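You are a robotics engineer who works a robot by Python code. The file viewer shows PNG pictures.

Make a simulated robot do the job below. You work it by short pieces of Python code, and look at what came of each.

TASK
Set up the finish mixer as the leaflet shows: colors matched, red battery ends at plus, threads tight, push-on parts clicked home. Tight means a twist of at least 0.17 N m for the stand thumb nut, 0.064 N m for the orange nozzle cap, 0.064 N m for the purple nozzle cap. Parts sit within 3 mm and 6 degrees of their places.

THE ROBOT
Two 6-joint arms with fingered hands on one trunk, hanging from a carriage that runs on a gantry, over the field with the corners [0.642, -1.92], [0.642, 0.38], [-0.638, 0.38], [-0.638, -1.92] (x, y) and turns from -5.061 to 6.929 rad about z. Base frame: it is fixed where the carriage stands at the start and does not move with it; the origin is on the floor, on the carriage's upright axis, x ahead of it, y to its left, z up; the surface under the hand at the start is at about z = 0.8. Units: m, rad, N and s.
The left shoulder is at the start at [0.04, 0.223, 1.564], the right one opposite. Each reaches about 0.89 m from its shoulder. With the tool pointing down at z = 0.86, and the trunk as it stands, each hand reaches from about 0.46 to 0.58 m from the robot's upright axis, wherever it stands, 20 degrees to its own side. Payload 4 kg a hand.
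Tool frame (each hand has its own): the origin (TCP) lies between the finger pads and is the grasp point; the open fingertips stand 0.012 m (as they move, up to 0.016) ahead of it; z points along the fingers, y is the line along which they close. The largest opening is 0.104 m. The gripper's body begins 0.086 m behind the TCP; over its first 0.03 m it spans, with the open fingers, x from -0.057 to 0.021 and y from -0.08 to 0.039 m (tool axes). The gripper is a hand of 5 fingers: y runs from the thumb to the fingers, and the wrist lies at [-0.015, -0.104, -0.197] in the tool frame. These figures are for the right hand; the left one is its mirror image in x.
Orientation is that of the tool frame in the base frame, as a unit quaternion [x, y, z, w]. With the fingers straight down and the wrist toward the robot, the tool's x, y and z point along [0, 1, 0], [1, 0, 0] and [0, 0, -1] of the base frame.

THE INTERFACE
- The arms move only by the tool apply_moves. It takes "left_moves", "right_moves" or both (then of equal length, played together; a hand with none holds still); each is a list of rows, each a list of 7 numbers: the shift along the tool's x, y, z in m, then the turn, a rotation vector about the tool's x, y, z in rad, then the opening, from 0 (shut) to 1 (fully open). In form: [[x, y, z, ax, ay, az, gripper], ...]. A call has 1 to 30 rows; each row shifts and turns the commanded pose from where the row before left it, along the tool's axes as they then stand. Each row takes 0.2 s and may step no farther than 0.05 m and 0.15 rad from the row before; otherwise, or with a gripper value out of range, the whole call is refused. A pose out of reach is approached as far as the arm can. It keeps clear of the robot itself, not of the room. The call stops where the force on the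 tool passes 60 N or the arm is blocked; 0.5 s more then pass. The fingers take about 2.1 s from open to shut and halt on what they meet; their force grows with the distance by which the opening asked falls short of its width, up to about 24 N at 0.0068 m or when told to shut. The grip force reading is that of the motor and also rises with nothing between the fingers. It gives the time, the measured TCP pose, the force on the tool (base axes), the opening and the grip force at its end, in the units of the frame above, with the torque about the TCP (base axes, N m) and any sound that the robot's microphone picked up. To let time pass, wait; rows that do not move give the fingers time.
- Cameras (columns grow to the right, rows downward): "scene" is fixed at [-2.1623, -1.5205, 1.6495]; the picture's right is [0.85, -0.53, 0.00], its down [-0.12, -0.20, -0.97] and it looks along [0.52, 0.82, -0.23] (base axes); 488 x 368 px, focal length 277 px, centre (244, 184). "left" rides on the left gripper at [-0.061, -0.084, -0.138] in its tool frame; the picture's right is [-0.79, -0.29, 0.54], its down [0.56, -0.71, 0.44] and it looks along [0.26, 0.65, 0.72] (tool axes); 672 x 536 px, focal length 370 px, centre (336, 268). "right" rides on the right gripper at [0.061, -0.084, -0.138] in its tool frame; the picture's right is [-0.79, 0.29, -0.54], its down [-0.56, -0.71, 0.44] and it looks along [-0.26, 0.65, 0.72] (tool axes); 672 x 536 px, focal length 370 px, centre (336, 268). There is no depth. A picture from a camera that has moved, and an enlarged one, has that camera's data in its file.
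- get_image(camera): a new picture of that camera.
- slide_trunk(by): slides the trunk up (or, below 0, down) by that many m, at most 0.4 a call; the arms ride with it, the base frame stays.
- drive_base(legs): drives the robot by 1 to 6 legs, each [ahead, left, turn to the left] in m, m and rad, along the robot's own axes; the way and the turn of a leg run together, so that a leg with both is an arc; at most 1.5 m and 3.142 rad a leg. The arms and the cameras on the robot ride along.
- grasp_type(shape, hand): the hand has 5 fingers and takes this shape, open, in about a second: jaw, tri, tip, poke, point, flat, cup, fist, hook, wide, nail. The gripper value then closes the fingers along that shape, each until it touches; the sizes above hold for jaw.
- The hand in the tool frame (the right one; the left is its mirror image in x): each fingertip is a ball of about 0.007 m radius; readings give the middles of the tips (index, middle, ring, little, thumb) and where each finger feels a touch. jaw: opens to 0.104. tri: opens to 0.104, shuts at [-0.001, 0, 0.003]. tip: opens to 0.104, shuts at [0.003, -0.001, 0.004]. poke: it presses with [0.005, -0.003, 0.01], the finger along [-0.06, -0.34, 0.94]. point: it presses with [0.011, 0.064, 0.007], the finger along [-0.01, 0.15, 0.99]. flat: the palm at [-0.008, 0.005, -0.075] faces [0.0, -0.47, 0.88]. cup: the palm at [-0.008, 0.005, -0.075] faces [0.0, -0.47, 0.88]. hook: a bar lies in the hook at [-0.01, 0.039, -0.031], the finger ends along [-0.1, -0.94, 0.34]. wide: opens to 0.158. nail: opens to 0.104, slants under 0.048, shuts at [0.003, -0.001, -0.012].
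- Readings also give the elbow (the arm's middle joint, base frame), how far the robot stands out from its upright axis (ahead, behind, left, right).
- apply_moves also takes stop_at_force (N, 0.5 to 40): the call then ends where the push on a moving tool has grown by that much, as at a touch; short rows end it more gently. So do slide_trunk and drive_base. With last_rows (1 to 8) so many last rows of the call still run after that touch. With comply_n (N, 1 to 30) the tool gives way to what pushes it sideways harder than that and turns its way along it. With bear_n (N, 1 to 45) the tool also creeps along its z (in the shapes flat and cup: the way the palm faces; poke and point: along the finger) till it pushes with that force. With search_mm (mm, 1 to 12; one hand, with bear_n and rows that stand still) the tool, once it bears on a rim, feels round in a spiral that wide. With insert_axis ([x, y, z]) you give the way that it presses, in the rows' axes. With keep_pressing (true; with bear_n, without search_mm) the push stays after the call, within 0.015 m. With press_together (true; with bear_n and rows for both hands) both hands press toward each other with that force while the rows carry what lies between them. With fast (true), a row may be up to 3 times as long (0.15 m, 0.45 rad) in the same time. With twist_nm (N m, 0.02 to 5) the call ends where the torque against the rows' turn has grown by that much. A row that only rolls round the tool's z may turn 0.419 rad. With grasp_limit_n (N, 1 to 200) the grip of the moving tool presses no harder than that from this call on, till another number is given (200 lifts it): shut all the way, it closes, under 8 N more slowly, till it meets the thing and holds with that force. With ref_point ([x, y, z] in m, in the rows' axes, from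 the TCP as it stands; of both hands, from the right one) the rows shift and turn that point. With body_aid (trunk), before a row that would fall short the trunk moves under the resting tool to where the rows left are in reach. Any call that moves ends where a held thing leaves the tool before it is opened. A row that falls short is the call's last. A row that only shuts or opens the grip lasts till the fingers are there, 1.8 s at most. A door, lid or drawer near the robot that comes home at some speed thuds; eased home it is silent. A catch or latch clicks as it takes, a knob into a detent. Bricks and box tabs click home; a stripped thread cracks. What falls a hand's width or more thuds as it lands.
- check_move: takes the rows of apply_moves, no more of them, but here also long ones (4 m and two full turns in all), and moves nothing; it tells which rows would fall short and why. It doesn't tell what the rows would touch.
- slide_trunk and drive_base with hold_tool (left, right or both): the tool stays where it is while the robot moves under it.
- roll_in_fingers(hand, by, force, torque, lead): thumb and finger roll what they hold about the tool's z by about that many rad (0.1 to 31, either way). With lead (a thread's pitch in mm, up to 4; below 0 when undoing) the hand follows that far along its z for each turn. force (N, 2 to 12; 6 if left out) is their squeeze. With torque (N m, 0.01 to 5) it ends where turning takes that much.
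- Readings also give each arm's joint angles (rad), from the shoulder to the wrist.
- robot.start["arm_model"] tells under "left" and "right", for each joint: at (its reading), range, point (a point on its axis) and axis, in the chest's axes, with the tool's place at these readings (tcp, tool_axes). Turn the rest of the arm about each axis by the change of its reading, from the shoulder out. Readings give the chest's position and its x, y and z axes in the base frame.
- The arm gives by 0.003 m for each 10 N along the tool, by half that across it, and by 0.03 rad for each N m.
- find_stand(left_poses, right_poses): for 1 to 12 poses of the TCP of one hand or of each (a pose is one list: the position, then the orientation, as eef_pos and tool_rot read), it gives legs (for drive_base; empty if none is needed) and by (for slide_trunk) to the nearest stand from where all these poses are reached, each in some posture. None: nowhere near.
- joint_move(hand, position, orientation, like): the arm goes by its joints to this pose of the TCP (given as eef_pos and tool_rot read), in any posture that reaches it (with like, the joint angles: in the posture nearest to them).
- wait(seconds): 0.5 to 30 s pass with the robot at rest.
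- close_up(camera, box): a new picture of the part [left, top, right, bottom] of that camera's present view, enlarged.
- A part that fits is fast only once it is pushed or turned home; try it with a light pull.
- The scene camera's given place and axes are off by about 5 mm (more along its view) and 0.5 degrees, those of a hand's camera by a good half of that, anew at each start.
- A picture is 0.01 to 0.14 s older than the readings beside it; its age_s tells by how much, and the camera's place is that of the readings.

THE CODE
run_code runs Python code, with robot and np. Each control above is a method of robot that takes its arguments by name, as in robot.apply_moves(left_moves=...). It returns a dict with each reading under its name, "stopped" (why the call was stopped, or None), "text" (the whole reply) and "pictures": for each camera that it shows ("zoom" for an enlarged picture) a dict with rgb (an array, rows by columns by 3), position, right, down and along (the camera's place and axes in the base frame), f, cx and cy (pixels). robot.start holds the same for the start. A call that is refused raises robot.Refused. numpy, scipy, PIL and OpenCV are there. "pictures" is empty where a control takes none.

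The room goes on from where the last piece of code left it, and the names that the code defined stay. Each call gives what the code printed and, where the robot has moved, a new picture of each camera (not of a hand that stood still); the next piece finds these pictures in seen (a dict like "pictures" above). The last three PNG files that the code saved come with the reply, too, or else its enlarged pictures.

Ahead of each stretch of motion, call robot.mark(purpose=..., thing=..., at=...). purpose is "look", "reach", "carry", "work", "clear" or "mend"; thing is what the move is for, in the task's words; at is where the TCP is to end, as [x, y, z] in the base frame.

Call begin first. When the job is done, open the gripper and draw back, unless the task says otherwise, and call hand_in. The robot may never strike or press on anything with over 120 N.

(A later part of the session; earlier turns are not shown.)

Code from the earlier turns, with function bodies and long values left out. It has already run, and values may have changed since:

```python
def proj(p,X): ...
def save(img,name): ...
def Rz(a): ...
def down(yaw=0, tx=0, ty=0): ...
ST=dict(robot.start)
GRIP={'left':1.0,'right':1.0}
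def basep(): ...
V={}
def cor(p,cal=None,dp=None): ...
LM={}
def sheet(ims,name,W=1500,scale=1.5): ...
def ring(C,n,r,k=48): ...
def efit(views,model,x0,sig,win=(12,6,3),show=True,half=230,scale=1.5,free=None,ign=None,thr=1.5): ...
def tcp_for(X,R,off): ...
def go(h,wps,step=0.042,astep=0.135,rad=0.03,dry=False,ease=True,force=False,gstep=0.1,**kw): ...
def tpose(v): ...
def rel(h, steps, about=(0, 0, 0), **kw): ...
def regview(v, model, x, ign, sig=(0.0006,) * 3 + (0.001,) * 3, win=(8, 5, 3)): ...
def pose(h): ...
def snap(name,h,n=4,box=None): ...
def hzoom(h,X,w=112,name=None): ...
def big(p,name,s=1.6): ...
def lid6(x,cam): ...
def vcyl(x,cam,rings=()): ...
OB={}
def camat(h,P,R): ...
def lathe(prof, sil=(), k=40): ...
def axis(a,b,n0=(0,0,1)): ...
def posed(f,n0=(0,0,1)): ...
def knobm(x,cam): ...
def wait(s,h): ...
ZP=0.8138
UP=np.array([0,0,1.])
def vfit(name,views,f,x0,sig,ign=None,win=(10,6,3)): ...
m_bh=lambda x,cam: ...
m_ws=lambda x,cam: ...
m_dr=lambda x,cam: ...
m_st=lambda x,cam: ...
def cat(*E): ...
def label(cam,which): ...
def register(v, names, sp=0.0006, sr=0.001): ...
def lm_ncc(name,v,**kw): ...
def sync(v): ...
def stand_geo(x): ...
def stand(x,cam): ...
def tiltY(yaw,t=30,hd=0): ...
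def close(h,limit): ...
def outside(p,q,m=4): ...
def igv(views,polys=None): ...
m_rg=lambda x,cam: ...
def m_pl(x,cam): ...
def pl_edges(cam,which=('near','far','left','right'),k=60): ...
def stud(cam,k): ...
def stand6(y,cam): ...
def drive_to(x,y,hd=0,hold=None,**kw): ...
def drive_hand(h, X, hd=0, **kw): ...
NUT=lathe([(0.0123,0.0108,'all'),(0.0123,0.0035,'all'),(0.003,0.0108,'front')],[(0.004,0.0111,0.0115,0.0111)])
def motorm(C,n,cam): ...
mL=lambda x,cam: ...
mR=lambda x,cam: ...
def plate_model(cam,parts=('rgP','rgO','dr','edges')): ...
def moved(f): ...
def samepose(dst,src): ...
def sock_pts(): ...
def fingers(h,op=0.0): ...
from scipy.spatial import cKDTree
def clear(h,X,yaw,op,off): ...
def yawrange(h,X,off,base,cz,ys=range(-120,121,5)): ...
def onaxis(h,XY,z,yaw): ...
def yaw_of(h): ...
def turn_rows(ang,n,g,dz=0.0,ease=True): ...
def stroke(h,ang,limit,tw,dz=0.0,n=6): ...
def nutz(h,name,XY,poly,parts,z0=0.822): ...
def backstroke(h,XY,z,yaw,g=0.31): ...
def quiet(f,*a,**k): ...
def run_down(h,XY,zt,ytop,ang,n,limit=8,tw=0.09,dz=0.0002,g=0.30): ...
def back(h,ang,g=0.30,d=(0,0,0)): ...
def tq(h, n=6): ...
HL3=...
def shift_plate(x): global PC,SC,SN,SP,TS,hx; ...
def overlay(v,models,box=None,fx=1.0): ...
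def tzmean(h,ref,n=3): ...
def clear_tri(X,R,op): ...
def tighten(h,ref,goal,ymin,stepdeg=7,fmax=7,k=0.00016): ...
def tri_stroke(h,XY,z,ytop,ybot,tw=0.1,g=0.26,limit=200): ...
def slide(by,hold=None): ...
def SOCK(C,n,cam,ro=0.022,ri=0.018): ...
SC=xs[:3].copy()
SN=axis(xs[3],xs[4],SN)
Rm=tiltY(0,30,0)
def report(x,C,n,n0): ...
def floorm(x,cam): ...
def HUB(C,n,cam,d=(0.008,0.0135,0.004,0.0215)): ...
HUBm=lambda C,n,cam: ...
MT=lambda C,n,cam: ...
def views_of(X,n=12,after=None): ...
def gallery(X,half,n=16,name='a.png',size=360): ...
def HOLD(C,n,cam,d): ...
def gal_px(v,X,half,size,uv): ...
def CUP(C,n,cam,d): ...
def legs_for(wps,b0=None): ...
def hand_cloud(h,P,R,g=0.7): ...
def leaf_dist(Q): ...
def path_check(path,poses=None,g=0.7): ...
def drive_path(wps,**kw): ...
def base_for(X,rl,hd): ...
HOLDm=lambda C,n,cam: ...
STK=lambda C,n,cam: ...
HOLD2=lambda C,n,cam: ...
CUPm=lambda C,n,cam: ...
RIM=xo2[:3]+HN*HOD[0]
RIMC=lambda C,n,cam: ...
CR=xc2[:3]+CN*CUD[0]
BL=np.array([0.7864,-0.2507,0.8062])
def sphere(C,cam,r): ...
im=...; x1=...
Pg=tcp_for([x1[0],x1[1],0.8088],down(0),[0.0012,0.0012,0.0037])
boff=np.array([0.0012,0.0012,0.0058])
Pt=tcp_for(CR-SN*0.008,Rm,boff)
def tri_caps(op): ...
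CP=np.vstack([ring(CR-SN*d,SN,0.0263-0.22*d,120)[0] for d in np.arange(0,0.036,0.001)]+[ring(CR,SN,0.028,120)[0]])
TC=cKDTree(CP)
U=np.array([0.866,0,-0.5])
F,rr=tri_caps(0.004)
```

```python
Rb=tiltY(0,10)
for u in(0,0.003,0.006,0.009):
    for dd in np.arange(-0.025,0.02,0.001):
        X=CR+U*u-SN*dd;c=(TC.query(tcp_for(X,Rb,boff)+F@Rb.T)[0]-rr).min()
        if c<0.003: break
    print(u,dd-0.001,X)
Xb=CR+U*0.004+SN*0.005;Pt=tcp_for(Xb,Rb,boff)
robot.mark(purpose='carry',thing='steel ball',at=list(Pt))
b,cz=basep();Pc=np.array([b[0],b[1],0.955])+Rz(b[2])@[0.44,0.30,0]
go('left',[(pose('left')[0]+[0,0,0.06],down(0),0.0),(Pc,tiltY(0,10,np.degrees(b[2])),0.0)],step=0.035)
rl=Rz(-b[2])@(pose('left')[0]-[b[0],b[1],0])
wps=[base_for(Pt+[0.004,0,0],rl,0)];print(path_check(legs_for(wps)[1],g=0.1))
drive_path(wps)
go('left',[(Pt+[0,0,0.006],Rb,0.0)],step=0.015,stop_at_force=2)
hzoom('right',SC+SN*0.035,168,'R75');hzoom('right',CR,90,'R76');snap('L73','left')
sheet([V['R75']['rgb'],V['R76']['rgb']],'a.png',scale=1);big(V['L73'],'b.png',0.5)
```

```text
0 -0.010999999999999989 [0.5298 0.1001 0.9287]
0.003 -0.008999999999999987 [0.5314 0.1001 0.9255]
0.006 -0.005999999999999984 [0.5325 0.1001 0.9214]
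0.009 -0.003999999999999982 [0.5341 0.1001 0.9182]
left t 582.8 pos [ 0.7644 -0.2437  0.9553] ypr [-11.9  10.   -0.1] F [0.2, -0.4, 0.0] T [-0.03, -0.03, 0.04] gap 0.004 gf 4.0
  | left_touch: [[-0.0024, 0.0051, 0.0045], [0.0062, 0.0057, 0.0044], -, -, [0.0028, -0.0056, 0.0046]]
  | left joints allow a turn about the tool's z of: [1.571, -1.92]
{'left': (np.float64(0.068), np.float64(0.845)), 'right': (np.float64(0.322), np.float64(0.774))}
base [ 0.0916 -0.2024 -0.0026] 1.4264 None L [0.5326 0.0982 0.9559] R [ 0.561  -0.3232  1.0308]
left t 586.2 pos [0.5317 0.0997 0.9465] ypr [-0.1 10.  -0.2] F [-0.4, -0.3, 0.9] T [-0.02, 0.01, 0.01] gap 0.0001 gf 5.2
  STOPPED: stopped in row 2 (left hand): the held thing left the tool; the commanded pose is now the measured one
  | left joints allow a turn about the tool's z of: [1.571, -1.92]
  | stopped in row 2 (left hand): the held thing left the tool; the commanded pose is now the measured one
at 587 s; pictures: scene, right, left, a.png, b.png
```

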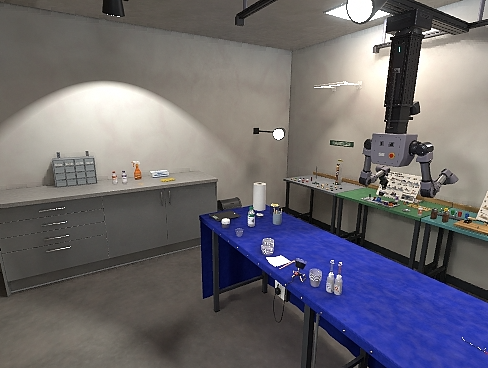

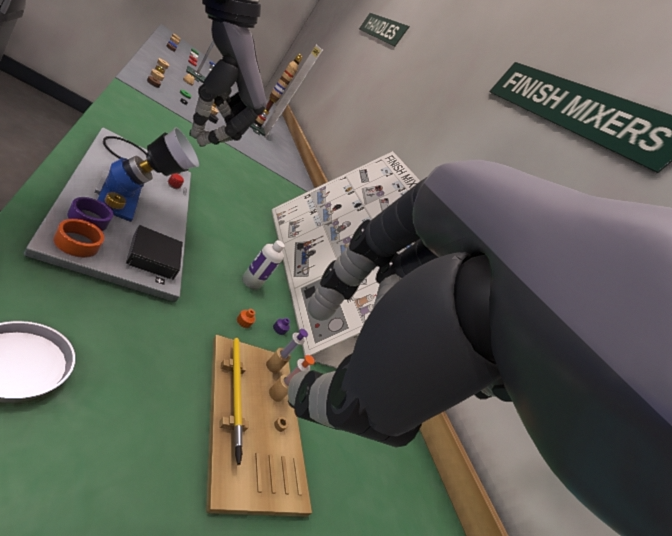

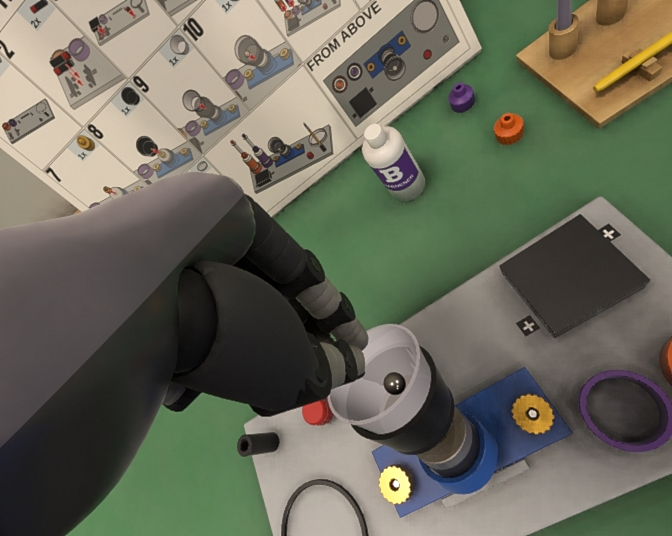

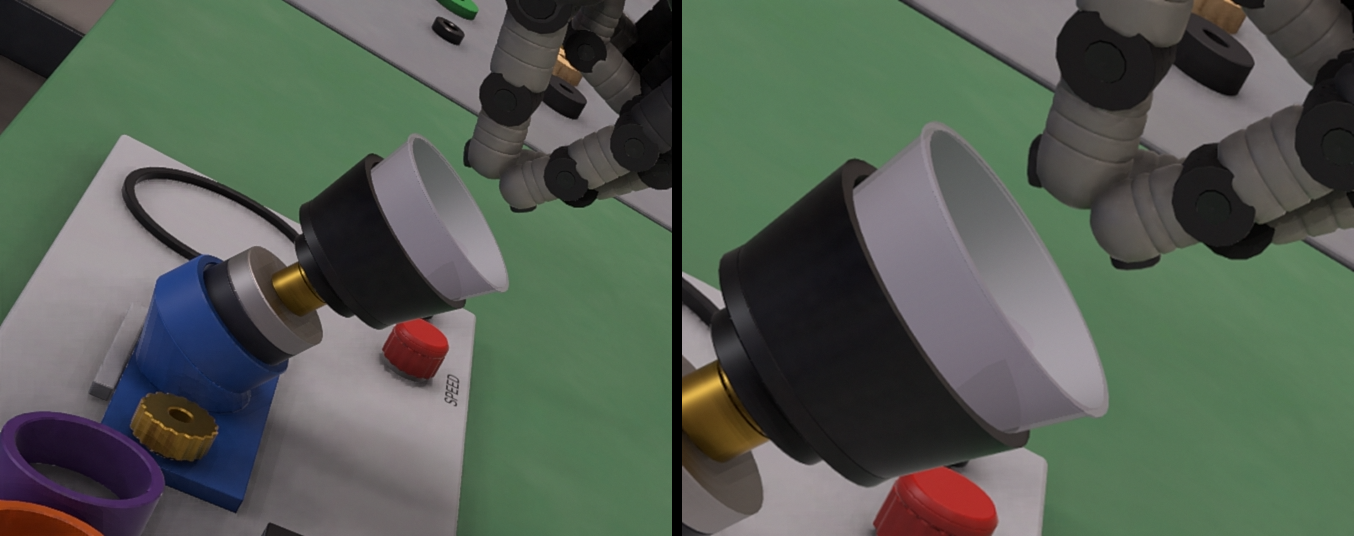

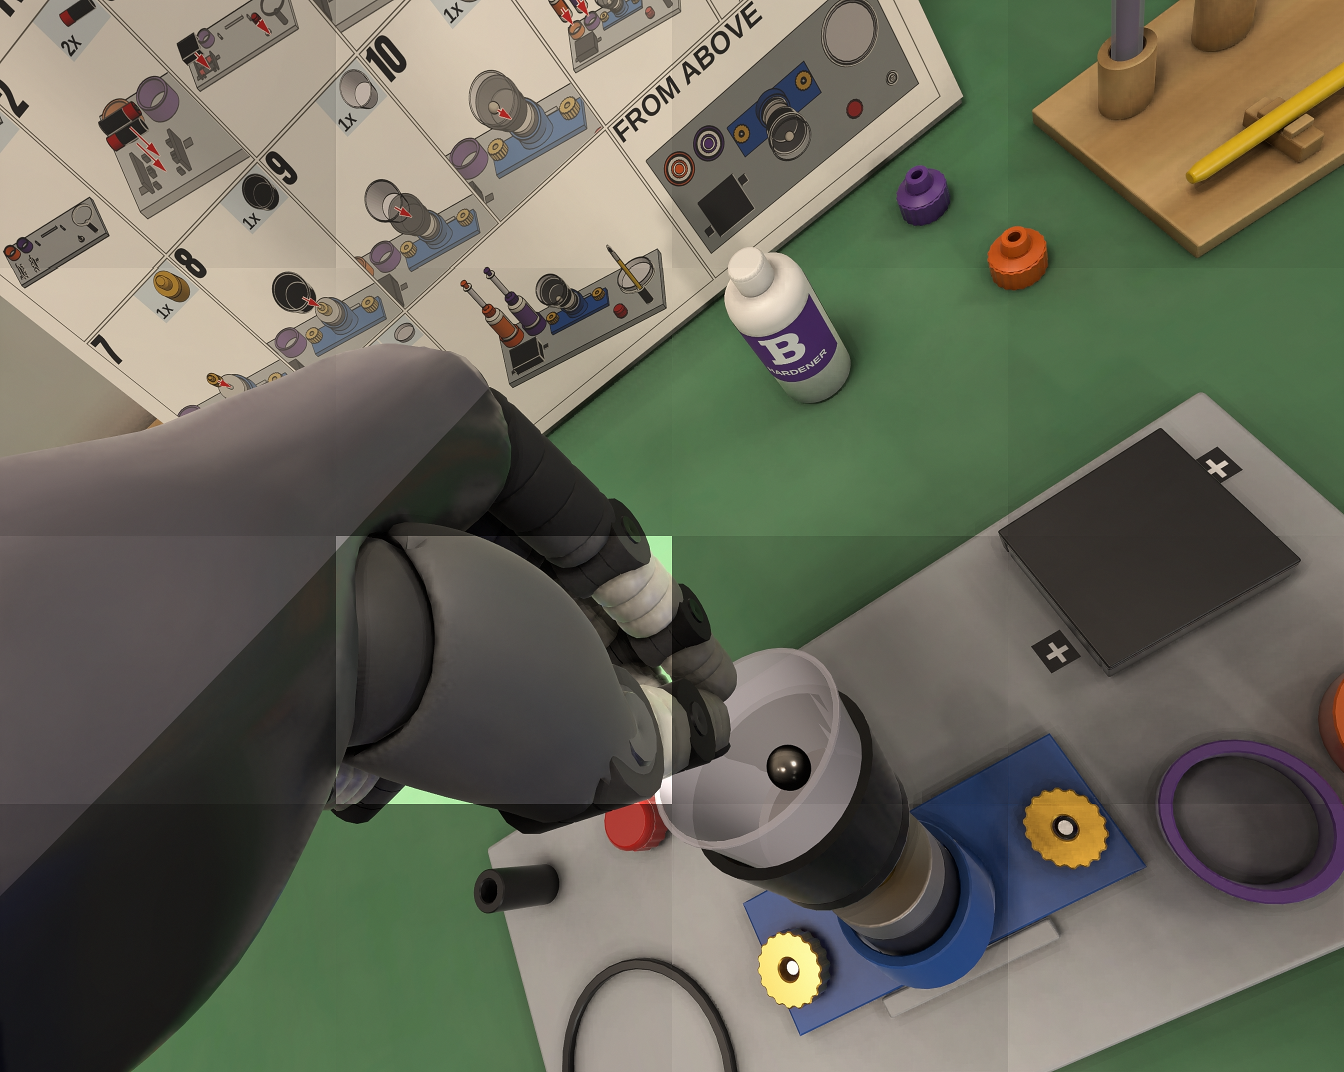

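```python
GRIP['left']=0.0
stk=np.array([(660,800),(740,660),(800,645),(860,720),(1000,900),(960,990),(880,975),(710,860)])/0.5
regview('L73',lambda x,cam:cat(plate_model(cam,('rgP','dr','bh','edges','L')),NUT(np.r_[LM['studR'][:2],0.8198],UP,cam)),None,igv(['L73'],{'L73':[HL3,stk]}),win=(14,8,4))
rp=np.array([(205,255),(295,230),(300,195),(370,145),(440,60),(672,0),(672,300),(470,305),(385,328),(325,340),(275,365)])
regview('R75',lambda x,cam:cat(plate_model(cam,('rgP','dr','edges')),SOCK(SC,SN,cam,0.0218)),None,igv(['R75'],{'R75':[rp]}),win=(10,6,3));samepose('R76','R75')
xc2,im=efit(['L73','R76'],posed(RIMC,SN),[*(RIM-SN*0.0245),0,0],[0.002]*3+[0.03]*2,win=(12,6,3),ign=igv(['L73','R76'],{'L73':[HL3]}));CN=report(xc2,RIM,SN,SN)
def BOT(C,n,cam,d):
    r,hs,rn,H=d
    return lathe([(0.0008,r-0.0005,'front'),(H,rn-0.0008,'all')],[(0.003,r,hs,r),(H-0.009,rn,H-0.001,rn)],k=40)(C,n,cam)
vs=['L73','L69','L67','R67','L41','R40']
xb,im2=efit(vs,lambda x,cam:BOT(np.r_[x[:2],0.8],UP,cam,x[2:]),[0.689,0.031,0.0168,0.062,0.008,0.085],[0.003,0.003,0.001,1e-5,0.001,0.003],win=(16,10,5,3));print(xb)
sheet(im+im2,'a.png',scale=0.6)
gallery(np.array([0.425,-0.32,0.84]),0.06,12,'b.png',240)
gallery(np.array([0.6701,-0.0637,0.81]),0.022,18,'c.png',240)
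```

```text
L73 dp [ 0.6209  0.0557 -0.6354  5.3514  2.3762  3.0571]
R75 dp [ 1.8086  2.2793 -1.1456  0.653  -0.2798  2.6502]
along -23.8 mm lateral [ 1.0543 -0.4276 -0.6084] tilt deg [ 0.4311 -0.7624 -0.2501]
[0.6891 0.0299 0.0167 0.062  0.0077 0.0852]
at 587 s; pictures: a.png, b.png, c.png
```

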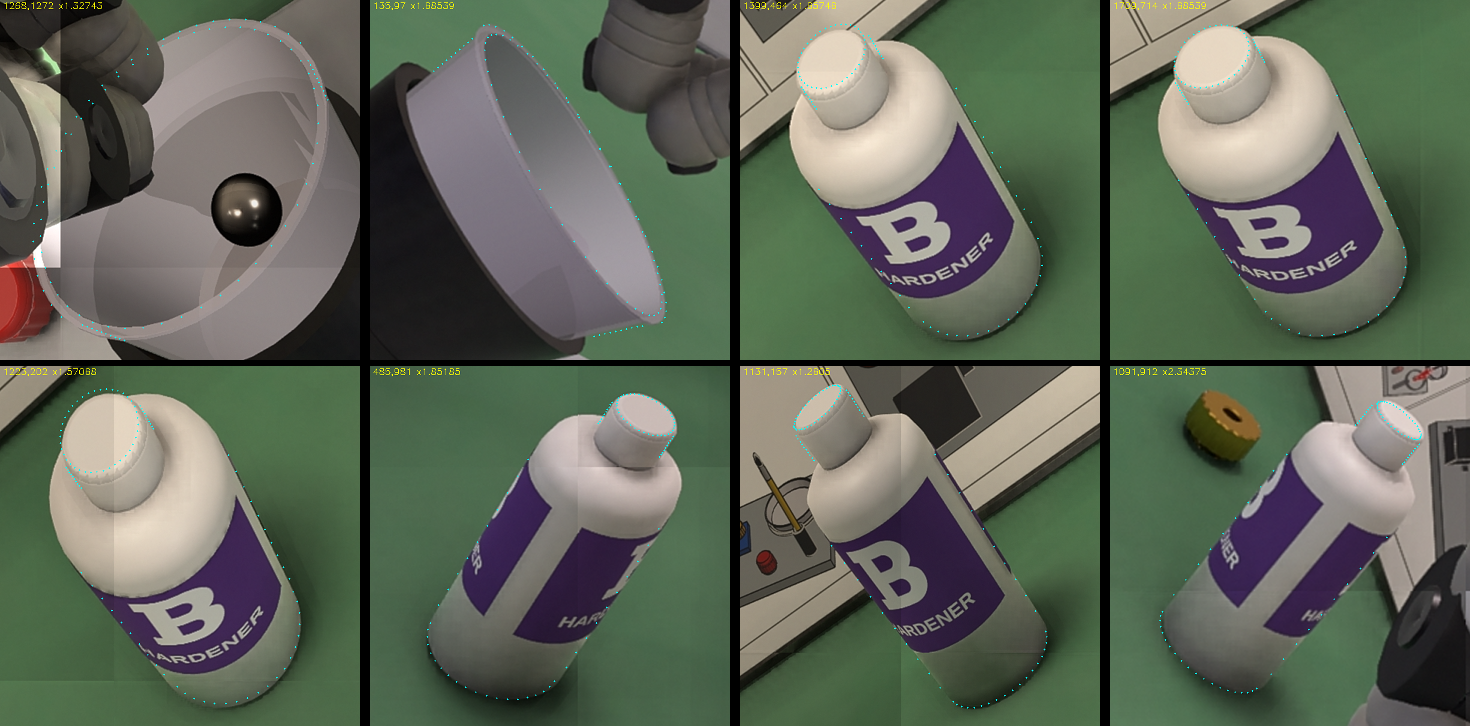

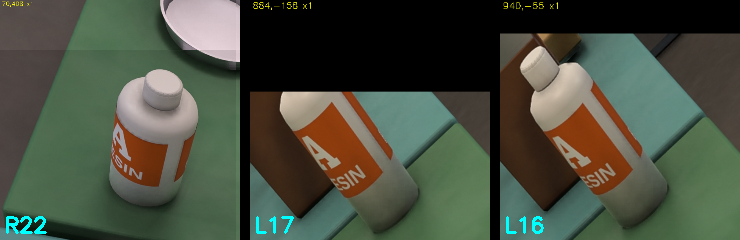

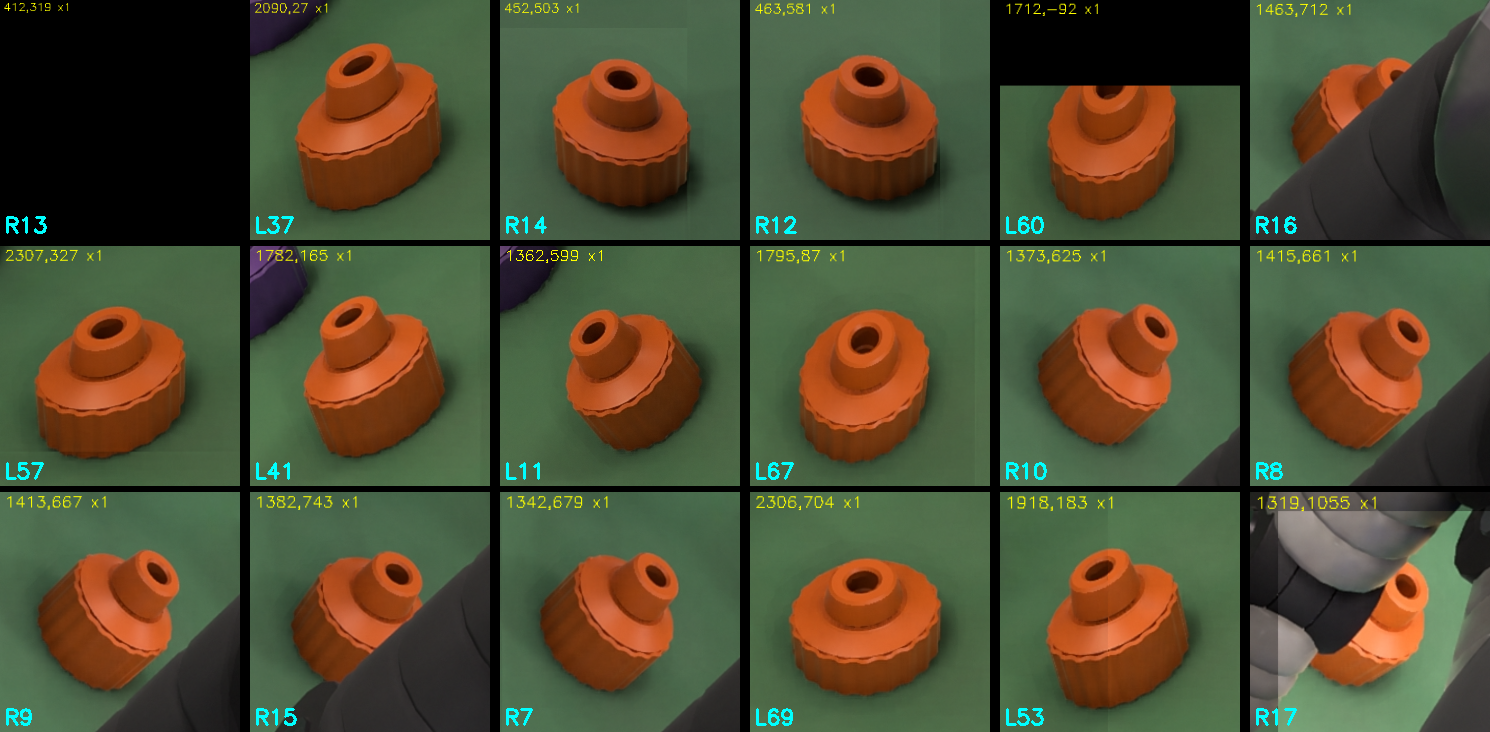

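```python
BD=(0.0167,0.062,0.0077,0.0852);BOTm=lambda C,n,cam:BOT(C,n,cam,BD)
BB=np.r_[xb[:2],0.8]
Pg=tcp_for(BB+[0,0,0.056],down(10),[0.001,0.0,0.0037])
robot.mark(purpose='reach',thing='bottle B',at=list(Pg))
p,R=pose('left')
go('left',[(p+[0.012,0,0.018],down(10),0.25)],grasp_limit_n=10)
drive_hand('left',Pg)
go('left',[(Pg+[0,0,0.07],down(10),0.5),(Pg+[0,0,0.045],down(10),0.5)])
snap('L74','left');snap('R77','right');big(V['L74'],'a.png',0.5);print(ST['left_fingertips'])
```

```text
left t 588.3 pos [0.544  0.0998 0.9647] ypr [10.   0.1 -0. ] F [0.0, 0.2, -0.3] T [0.02, 0.02, 0.03] gap 0.0222 gf 0.0
  | left joints allow a turn about the tool's z of: [1.92, -1.047]
base [ 0.2355 -0.2709 -0.004 ] 1.427 None L [0.6872 0.0292 0.9642] R [ 0.7035 -0.394   1.0312]
left t 591.4 pos [0.6891 0.0289 0.9051] ypr [9.9 0.1 0. ] F [0.2, -0.5, 0.1] T [-0.02, 0.01, 0.0] gap 0.0501 gf 0.1
  | left joints allow a turn about the tool's z of: [2.269, -2.269]
[[-0.0091, 0.033, 0.0034], [0.0093, 0.0327, 0.0043], [0.0261, -0.0071, -0.0551], [0.0424, -0.0099, -0.0622], [-0.001, -0.0339, 0.0028]]
at 591 s; pictures: scene, right, left, a.png
```

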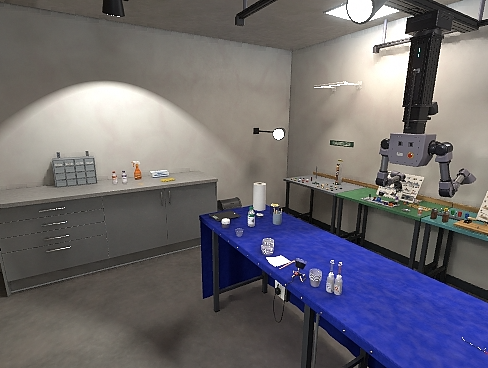

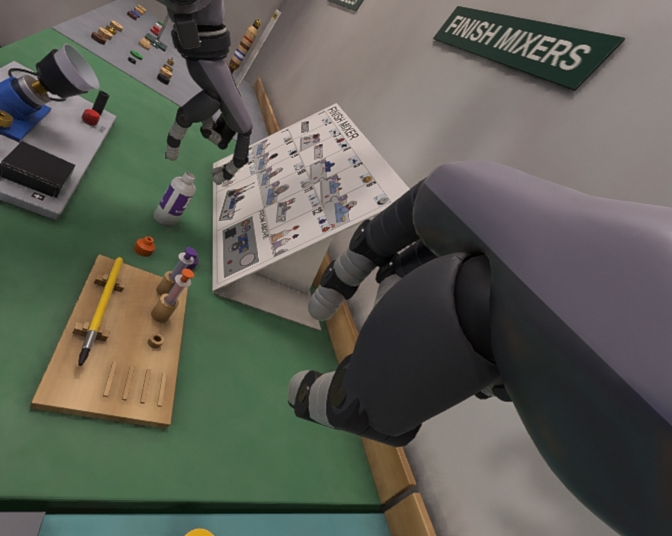

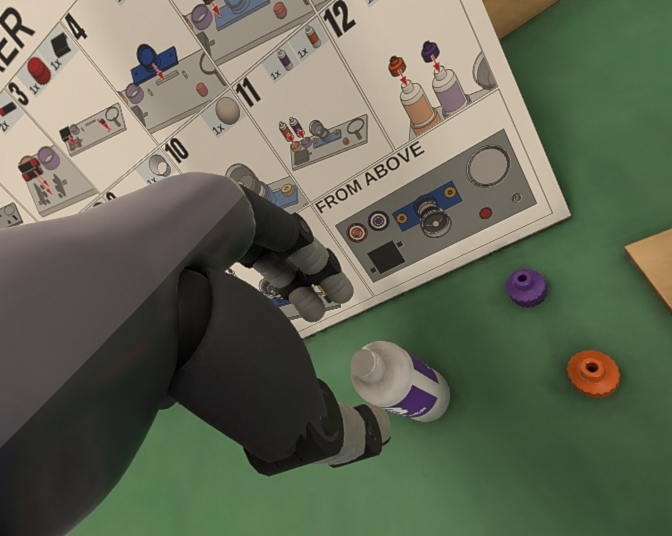

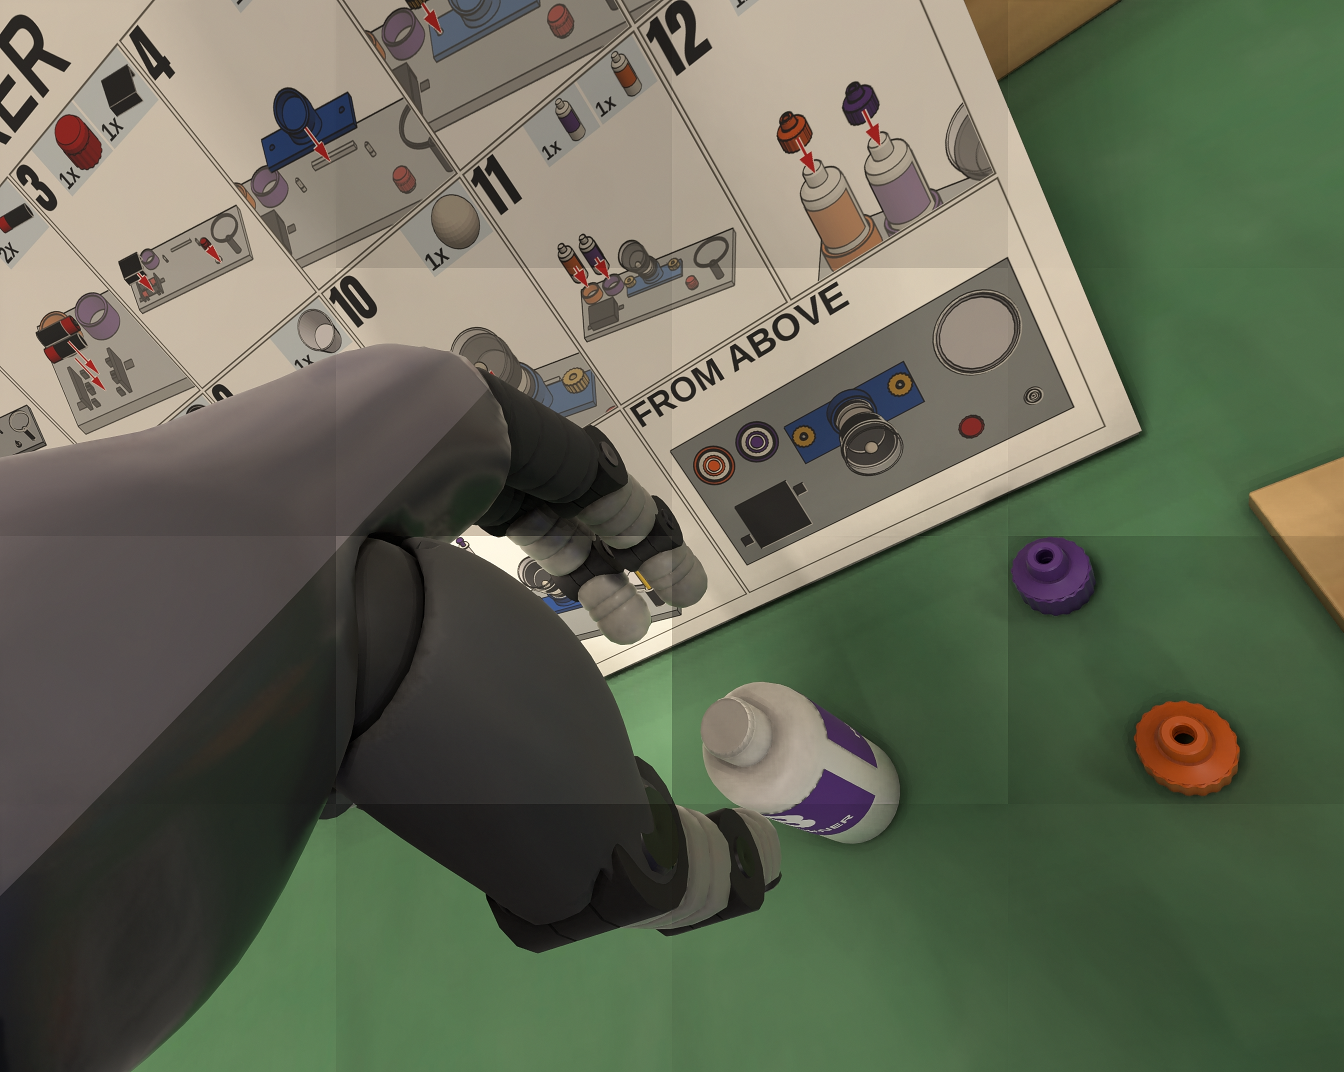

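```python
HLb=np.array([(0,440),(380,335),(480,360),(610,425),(710,570),(700,610),(650,645),(610,650),(640,755),(690,805),(745,805),(785,830),(785,885),(670,940),(540,958),(320,830),(130,1072),(0,1072)])/0.5
x1,im=efit(['L74'],lambda x,cam:BOTm(np.asarray(x),UP,cam),BB,[0.003,0.003,0.0004],win=(14,8,4,3),ign=igv(['L74'],{'L74':[HLb]}));print(x1);sheet(im,'a.png',scale=0.7)
Pg=tcp_for(x1+[0,0,0.056],down(10),[0.001,0.0,0.0037])
go('left',[(Pg+[0,0,0.02],down(10),0.48),(Pg,down(10),0.44)],step=0.012,rad=0.005,stop_at_force=2)
close('left',10)
boff=np.array([0.001,-0.0003,0.0597]);RGP=np.r_[OB['rgP'][:2],ZP];RGO=np.r_[OB['rgO'][:2],ZP]
Pt=tcp_for(RGP+[0,0,0.023],down(10),boff)
robot.mark(purpose='carry',thing='bottle B',at=list(Pt-[0,0,0.023]))
b,cz=basep()
go('left',[(Pg+[0,0,0.03],down(10),0.0),(np.array([b[0]+0.42,b[1]+0.30,Pt[2]+0.018]),down(10),0.0)],step=0.03,rad=0.015)
print(pose('left')[0],Pt)
drive_hand('left',Pt)
go('left',[(Pt,down(10),0.0)],step=0.015)
snap('L75','left');hzoom('right',RGP+[0,0,0.04],168,'R78')
big(V['L75'],'b.png',0.5);big(V['R78'],'c.png',1.4)
```

```text
[0.6892 0.0298 0.7998]
left t 593.8 pos [0.689  0.0287 0.8594] ypr [9.9 0.1 0. ] F [-0.7, 0.3, -0.5] T [-0.02, 0.05, -0.02] gap 0.046 gf 0.0
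  | left joints allow a turn about the tool's z of: [3.142, -2.793]
left t 596.1 pos [0.6888 0.0286 0.8593] ypr [9.9 0.2 0. ] F [0.2, 0.2, 0.0] T [0.0, -0.02, -0.01] gap 0.0249 gf 9.4
  | left_mean force: [0.09, -0.03, 0.06]
  | left_touch: [[-0.0063, 0.014, 0.0045], [0.0066, 0.0144, 0.0041], -, -, [0.0, -0.017, 0.003]]
  | right_mean force: [-0.03, 0.03, 0.05]
  | left joints allow a turn about the tool's z of: [3.142, -2.793]
  tips [-0.0068, 0.0193, 0.0048] [0.0098, 0.0174, 0.0044] [-0.0004, -0.0222, 0.0035]
left t 597.3 pos [0.6558 0.029  0.9143] ypr [ 9.9 -0.   0. ] F [1.0, -0.9, -0.5] T [0.02, -0.01, 0.01] gap 0.0235 gf 10.3
  | left_touch: [[-0.0062, 0.0142, 0.0051], [0.0073, 0.0138, 0.0046], -, -, [0.0, -0.0162, 0.0034]]
  | left joints allow a turn about the tool's z of: [2.094, -2.094]
[0.6558 0.029  0.9143] [0.4609 0.008  0.8965]
base [ 0.0411 -0.2924 -0.004 ] 1.4271 None L [0.4617 0.0081 0.9138] R [ 0.5087 -0.4154  1.0303]
left t 600.6 pos [0.4607 0.0075 0.8961] ypr [ 9.9 -0.   0. ] F [-0.2, 0.3, -2.1] T [0.0, 0.02, 0.01] gap 0.0238 gf 10.2
  | left_touch: [[-0.007, 0.0138, 0.0042], [0.0075, 0.0144, 0.0042], -, -, [0.0011, -0.0164, 0.0035]]
  | left joints allow a turn about the tool's z of: [2.269, -2.094]
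at 601 s; pictures: scene, right, left, a.png, b.png, c.png
```

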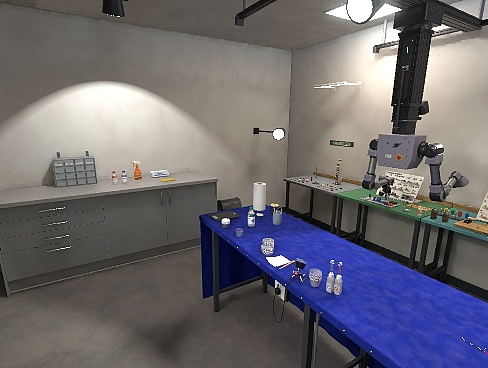

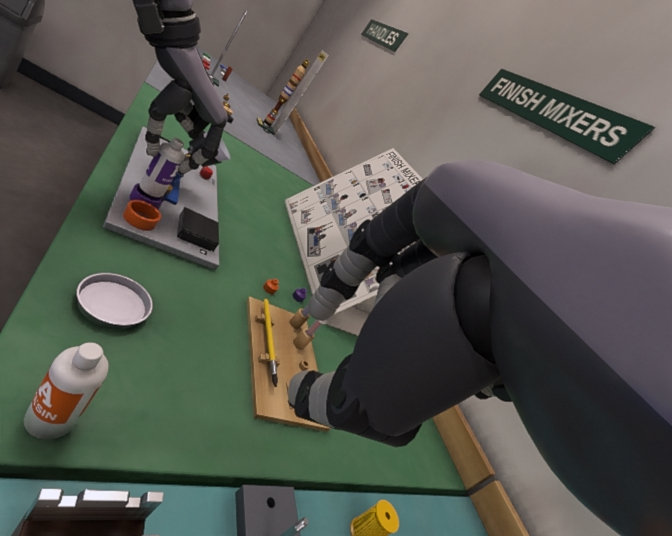

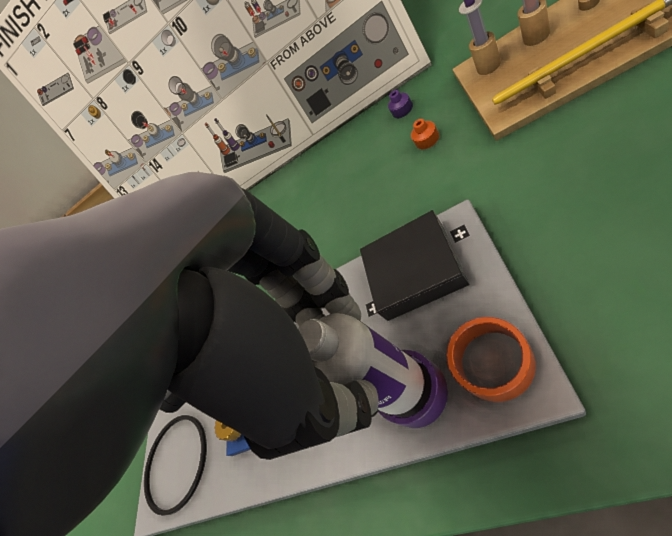

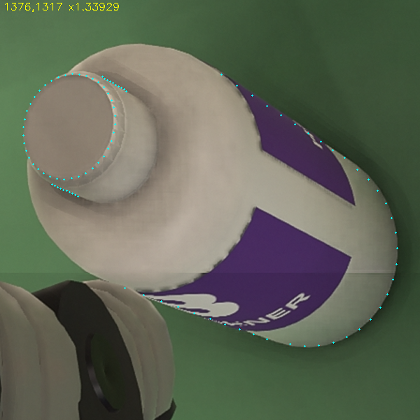

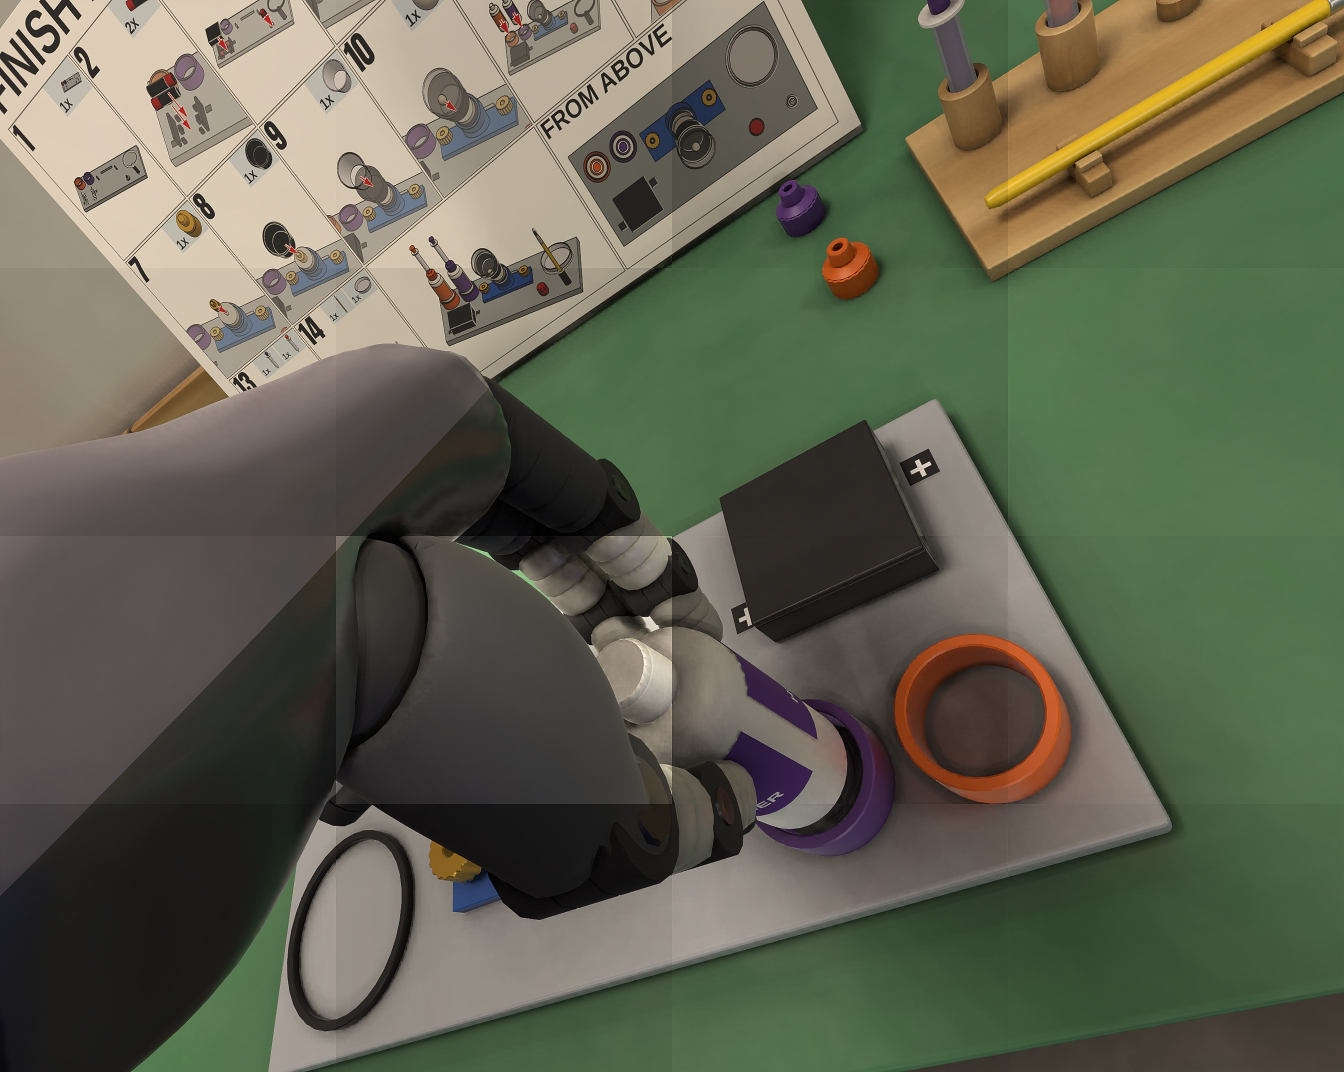

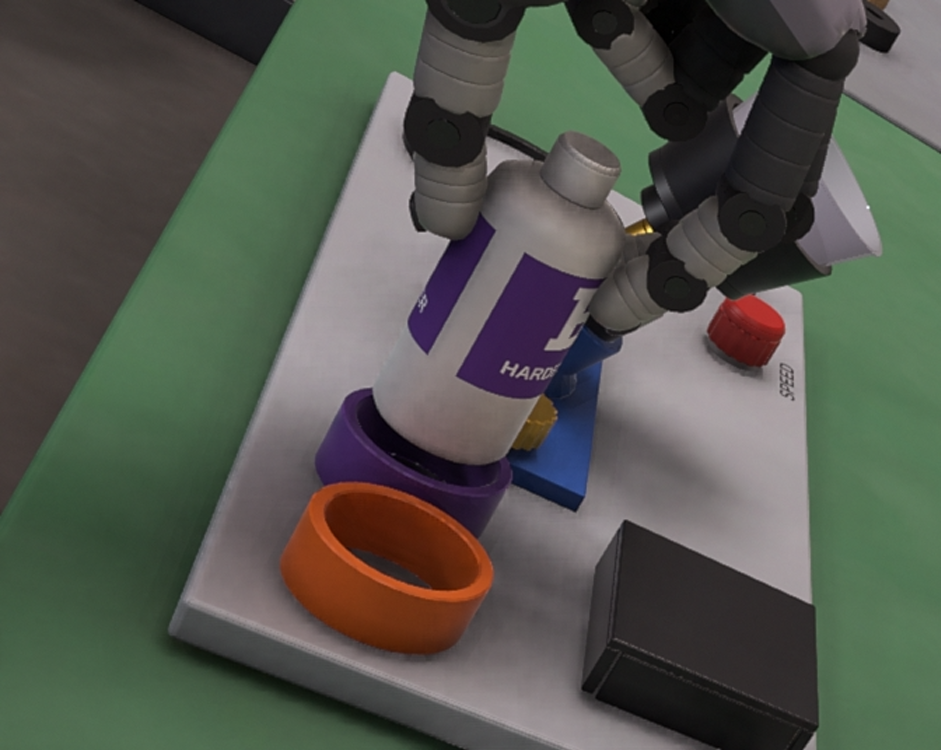

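```python
hb=np.array([(0,440),(380,335),(480,365),(620,455),(722,620),(810,700),(850,760),(830,815),(790,833),(755,825),(740,860),(530,925),(320,830),(130,1072),(0,1072)])/0.5
regview('L75',lambda x,cam:plate_model(cam,('rgP','rgO','dr','edges','R')),None,igv(['L75'],{'L75':[hb]}),win=(14,8,4))
rp=np.array([(400,150),(420,0),(870,0),(885,250),(730,300),(620,345),(555,430),(505,465),(440,462),(370,400),(410,300),(440,240)])/1.4
regview('R78',lambda x,cam:plate_model(cam,('rgP','rgO','edges')),None,igv(['R78'],{'R78':[rp]}),win=(10,6,3))
vs=['L75','R78'];P,R=tpose('L75')
pl={'L75':[np.array([(500,560),(590,640),(620,715),(660,762),(735,758),(757,790),(755,830),(740,870),(500,900)])/0.5],'R78':[np.array([(405,120),(490,120),(487,200),(470,240),(410,235)])/1.4,np.array([(585,320),(600,280),(625,240),(700,240),(640,345)])/1.4]}
x,im2=efit(vs,posed(BOTm),[*(P+R@boff),0,0],[0.003]*3+[0.05]*2,win=(16,10,5,3),ign=igv(vs,pl),thr=0.8)
nn=report(x,RGP,UP,UP);print(R.T@(x[:3]-P))
c=proj(cor(V['L75']),RGP).astype(int)
sheet(im2+[overlay('L75',[lambda c:m_rg(OB['rgP'],c)],(c[0]-220,c[1]-220,c[0]+220,c[1]+220),1.3),overlay('R78',[lambda c:m_rg(OB['rgP'],c)],(180,230,420,470),2.4)],'a.png',scale=1)
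```

```text
L75 dp [ 1.598   1.0663 -0.0793  1.9424  1.0036  4.1218]
R78 dp [ 1.2745  3.0636 -0.6891 -1.2174  0.4599  0.3029]
along 22.7 mm lateral [0.156  0.9131 0.    ] tilt deg [-0.5327 -0.6355  0.    ]
[ 0.0014 -0.0014  0.0595]
at 601 s; pictures: a.png
```

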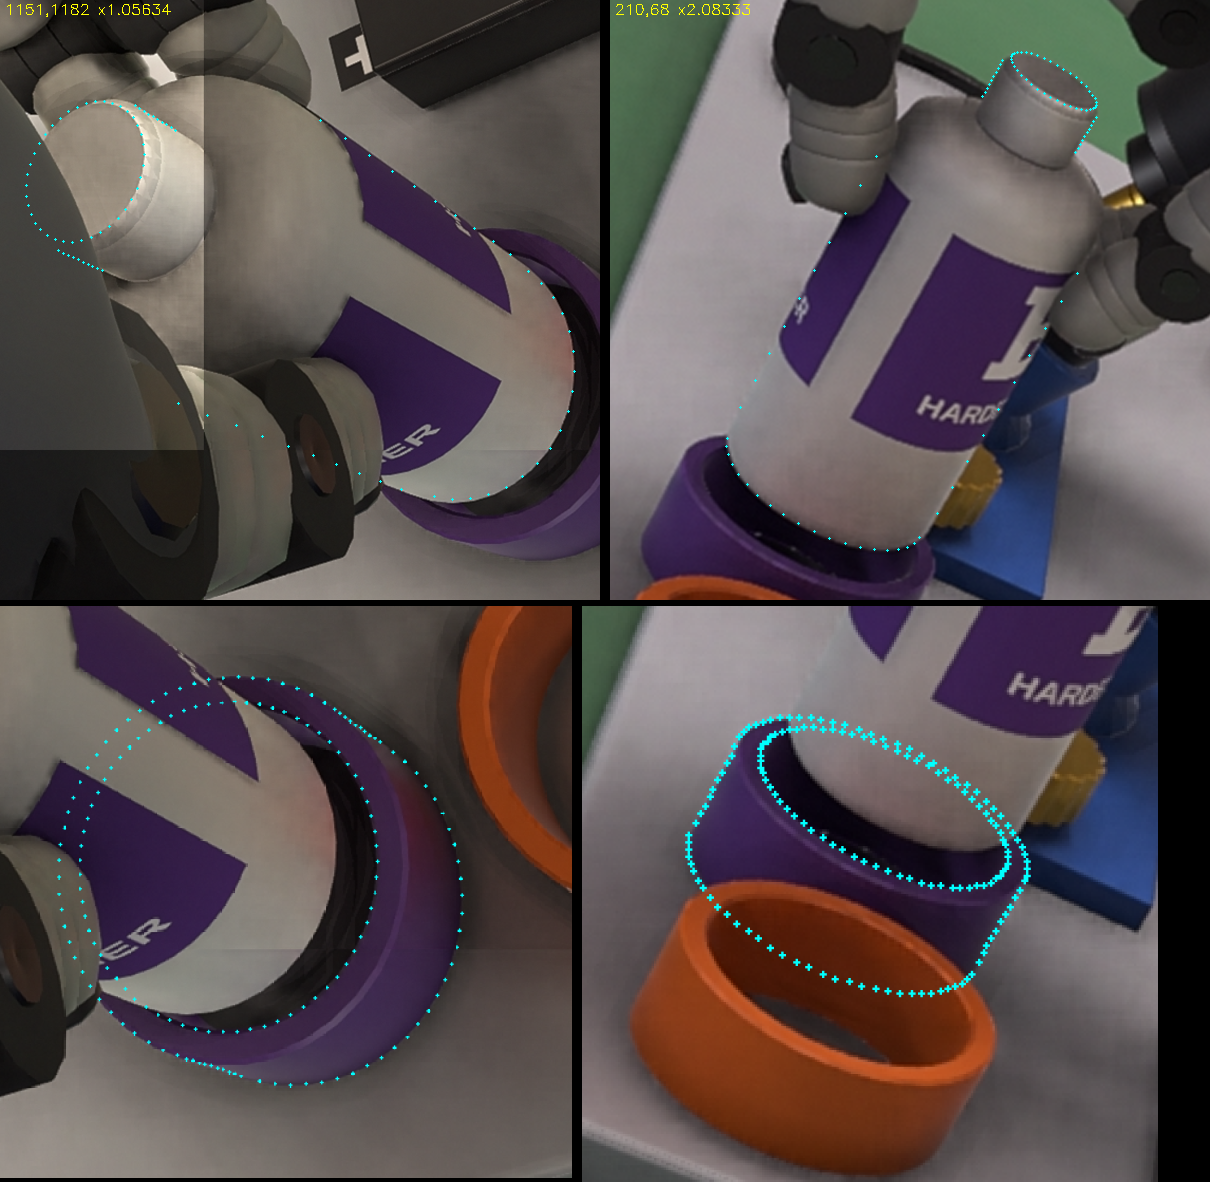

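```python
boff=R.T@(x[:3]-P);sync('L75');d=RGP-x[:3];rv=np.degrees(np.cross(nn,UP))
robot.mark(purpose='carry',thing='bottle B',at=list(P+d))
r=rel('left',[(d+UP*0.0205,rv),(d+UP*0.004,rv),(d-UP*0.003,rv)],about=boff,step=0.003,ease=False,rad=0.001,stop_at_force=4)
p,R=pose('left');print('height',(p+R@boff)-RGP)
hzoom('right',RGP+[0,0,0.04],168,'R79');samepose('R79','R78');hzoom('left',RGP+[0,0,0.04],200,'L76');sheet([V['R79']['rgb'],V['L76']['rgb']],'a.png',scale=1)
```

```text
left t 603.2 pos [0.4606 0.0078 0.8725] ypr [ 9.9 -0.6 -0.6] F [-0.4, 0.2, 1.1] T [-0.01, -0.01, -0.01] gap 0.0244 gf 10.1
  STOPPED: stopped in row 9 (left hand): the force on the tool changed by as much as was asked; the commanded pose now lies on the row's line, as far along as the tool got
  | left_touch: [[-0.0063, 0.0142, 0.0031], [0.0071, 0.0135, 0.0039], -, -, [-0.0003, -0.0168, 0.0031]]
  | left joints allow a turn about the tool's z of: [2.443, -2.443]
  | stopped in row 9 (left hand): the force on the tool changed by as much as was asked; the commanded pose now lies on the row's line, as far along as the tool got
height [-0.0007 -0.0005 -0.0008]
at 603 s; pictures: scene, left, a.png
```

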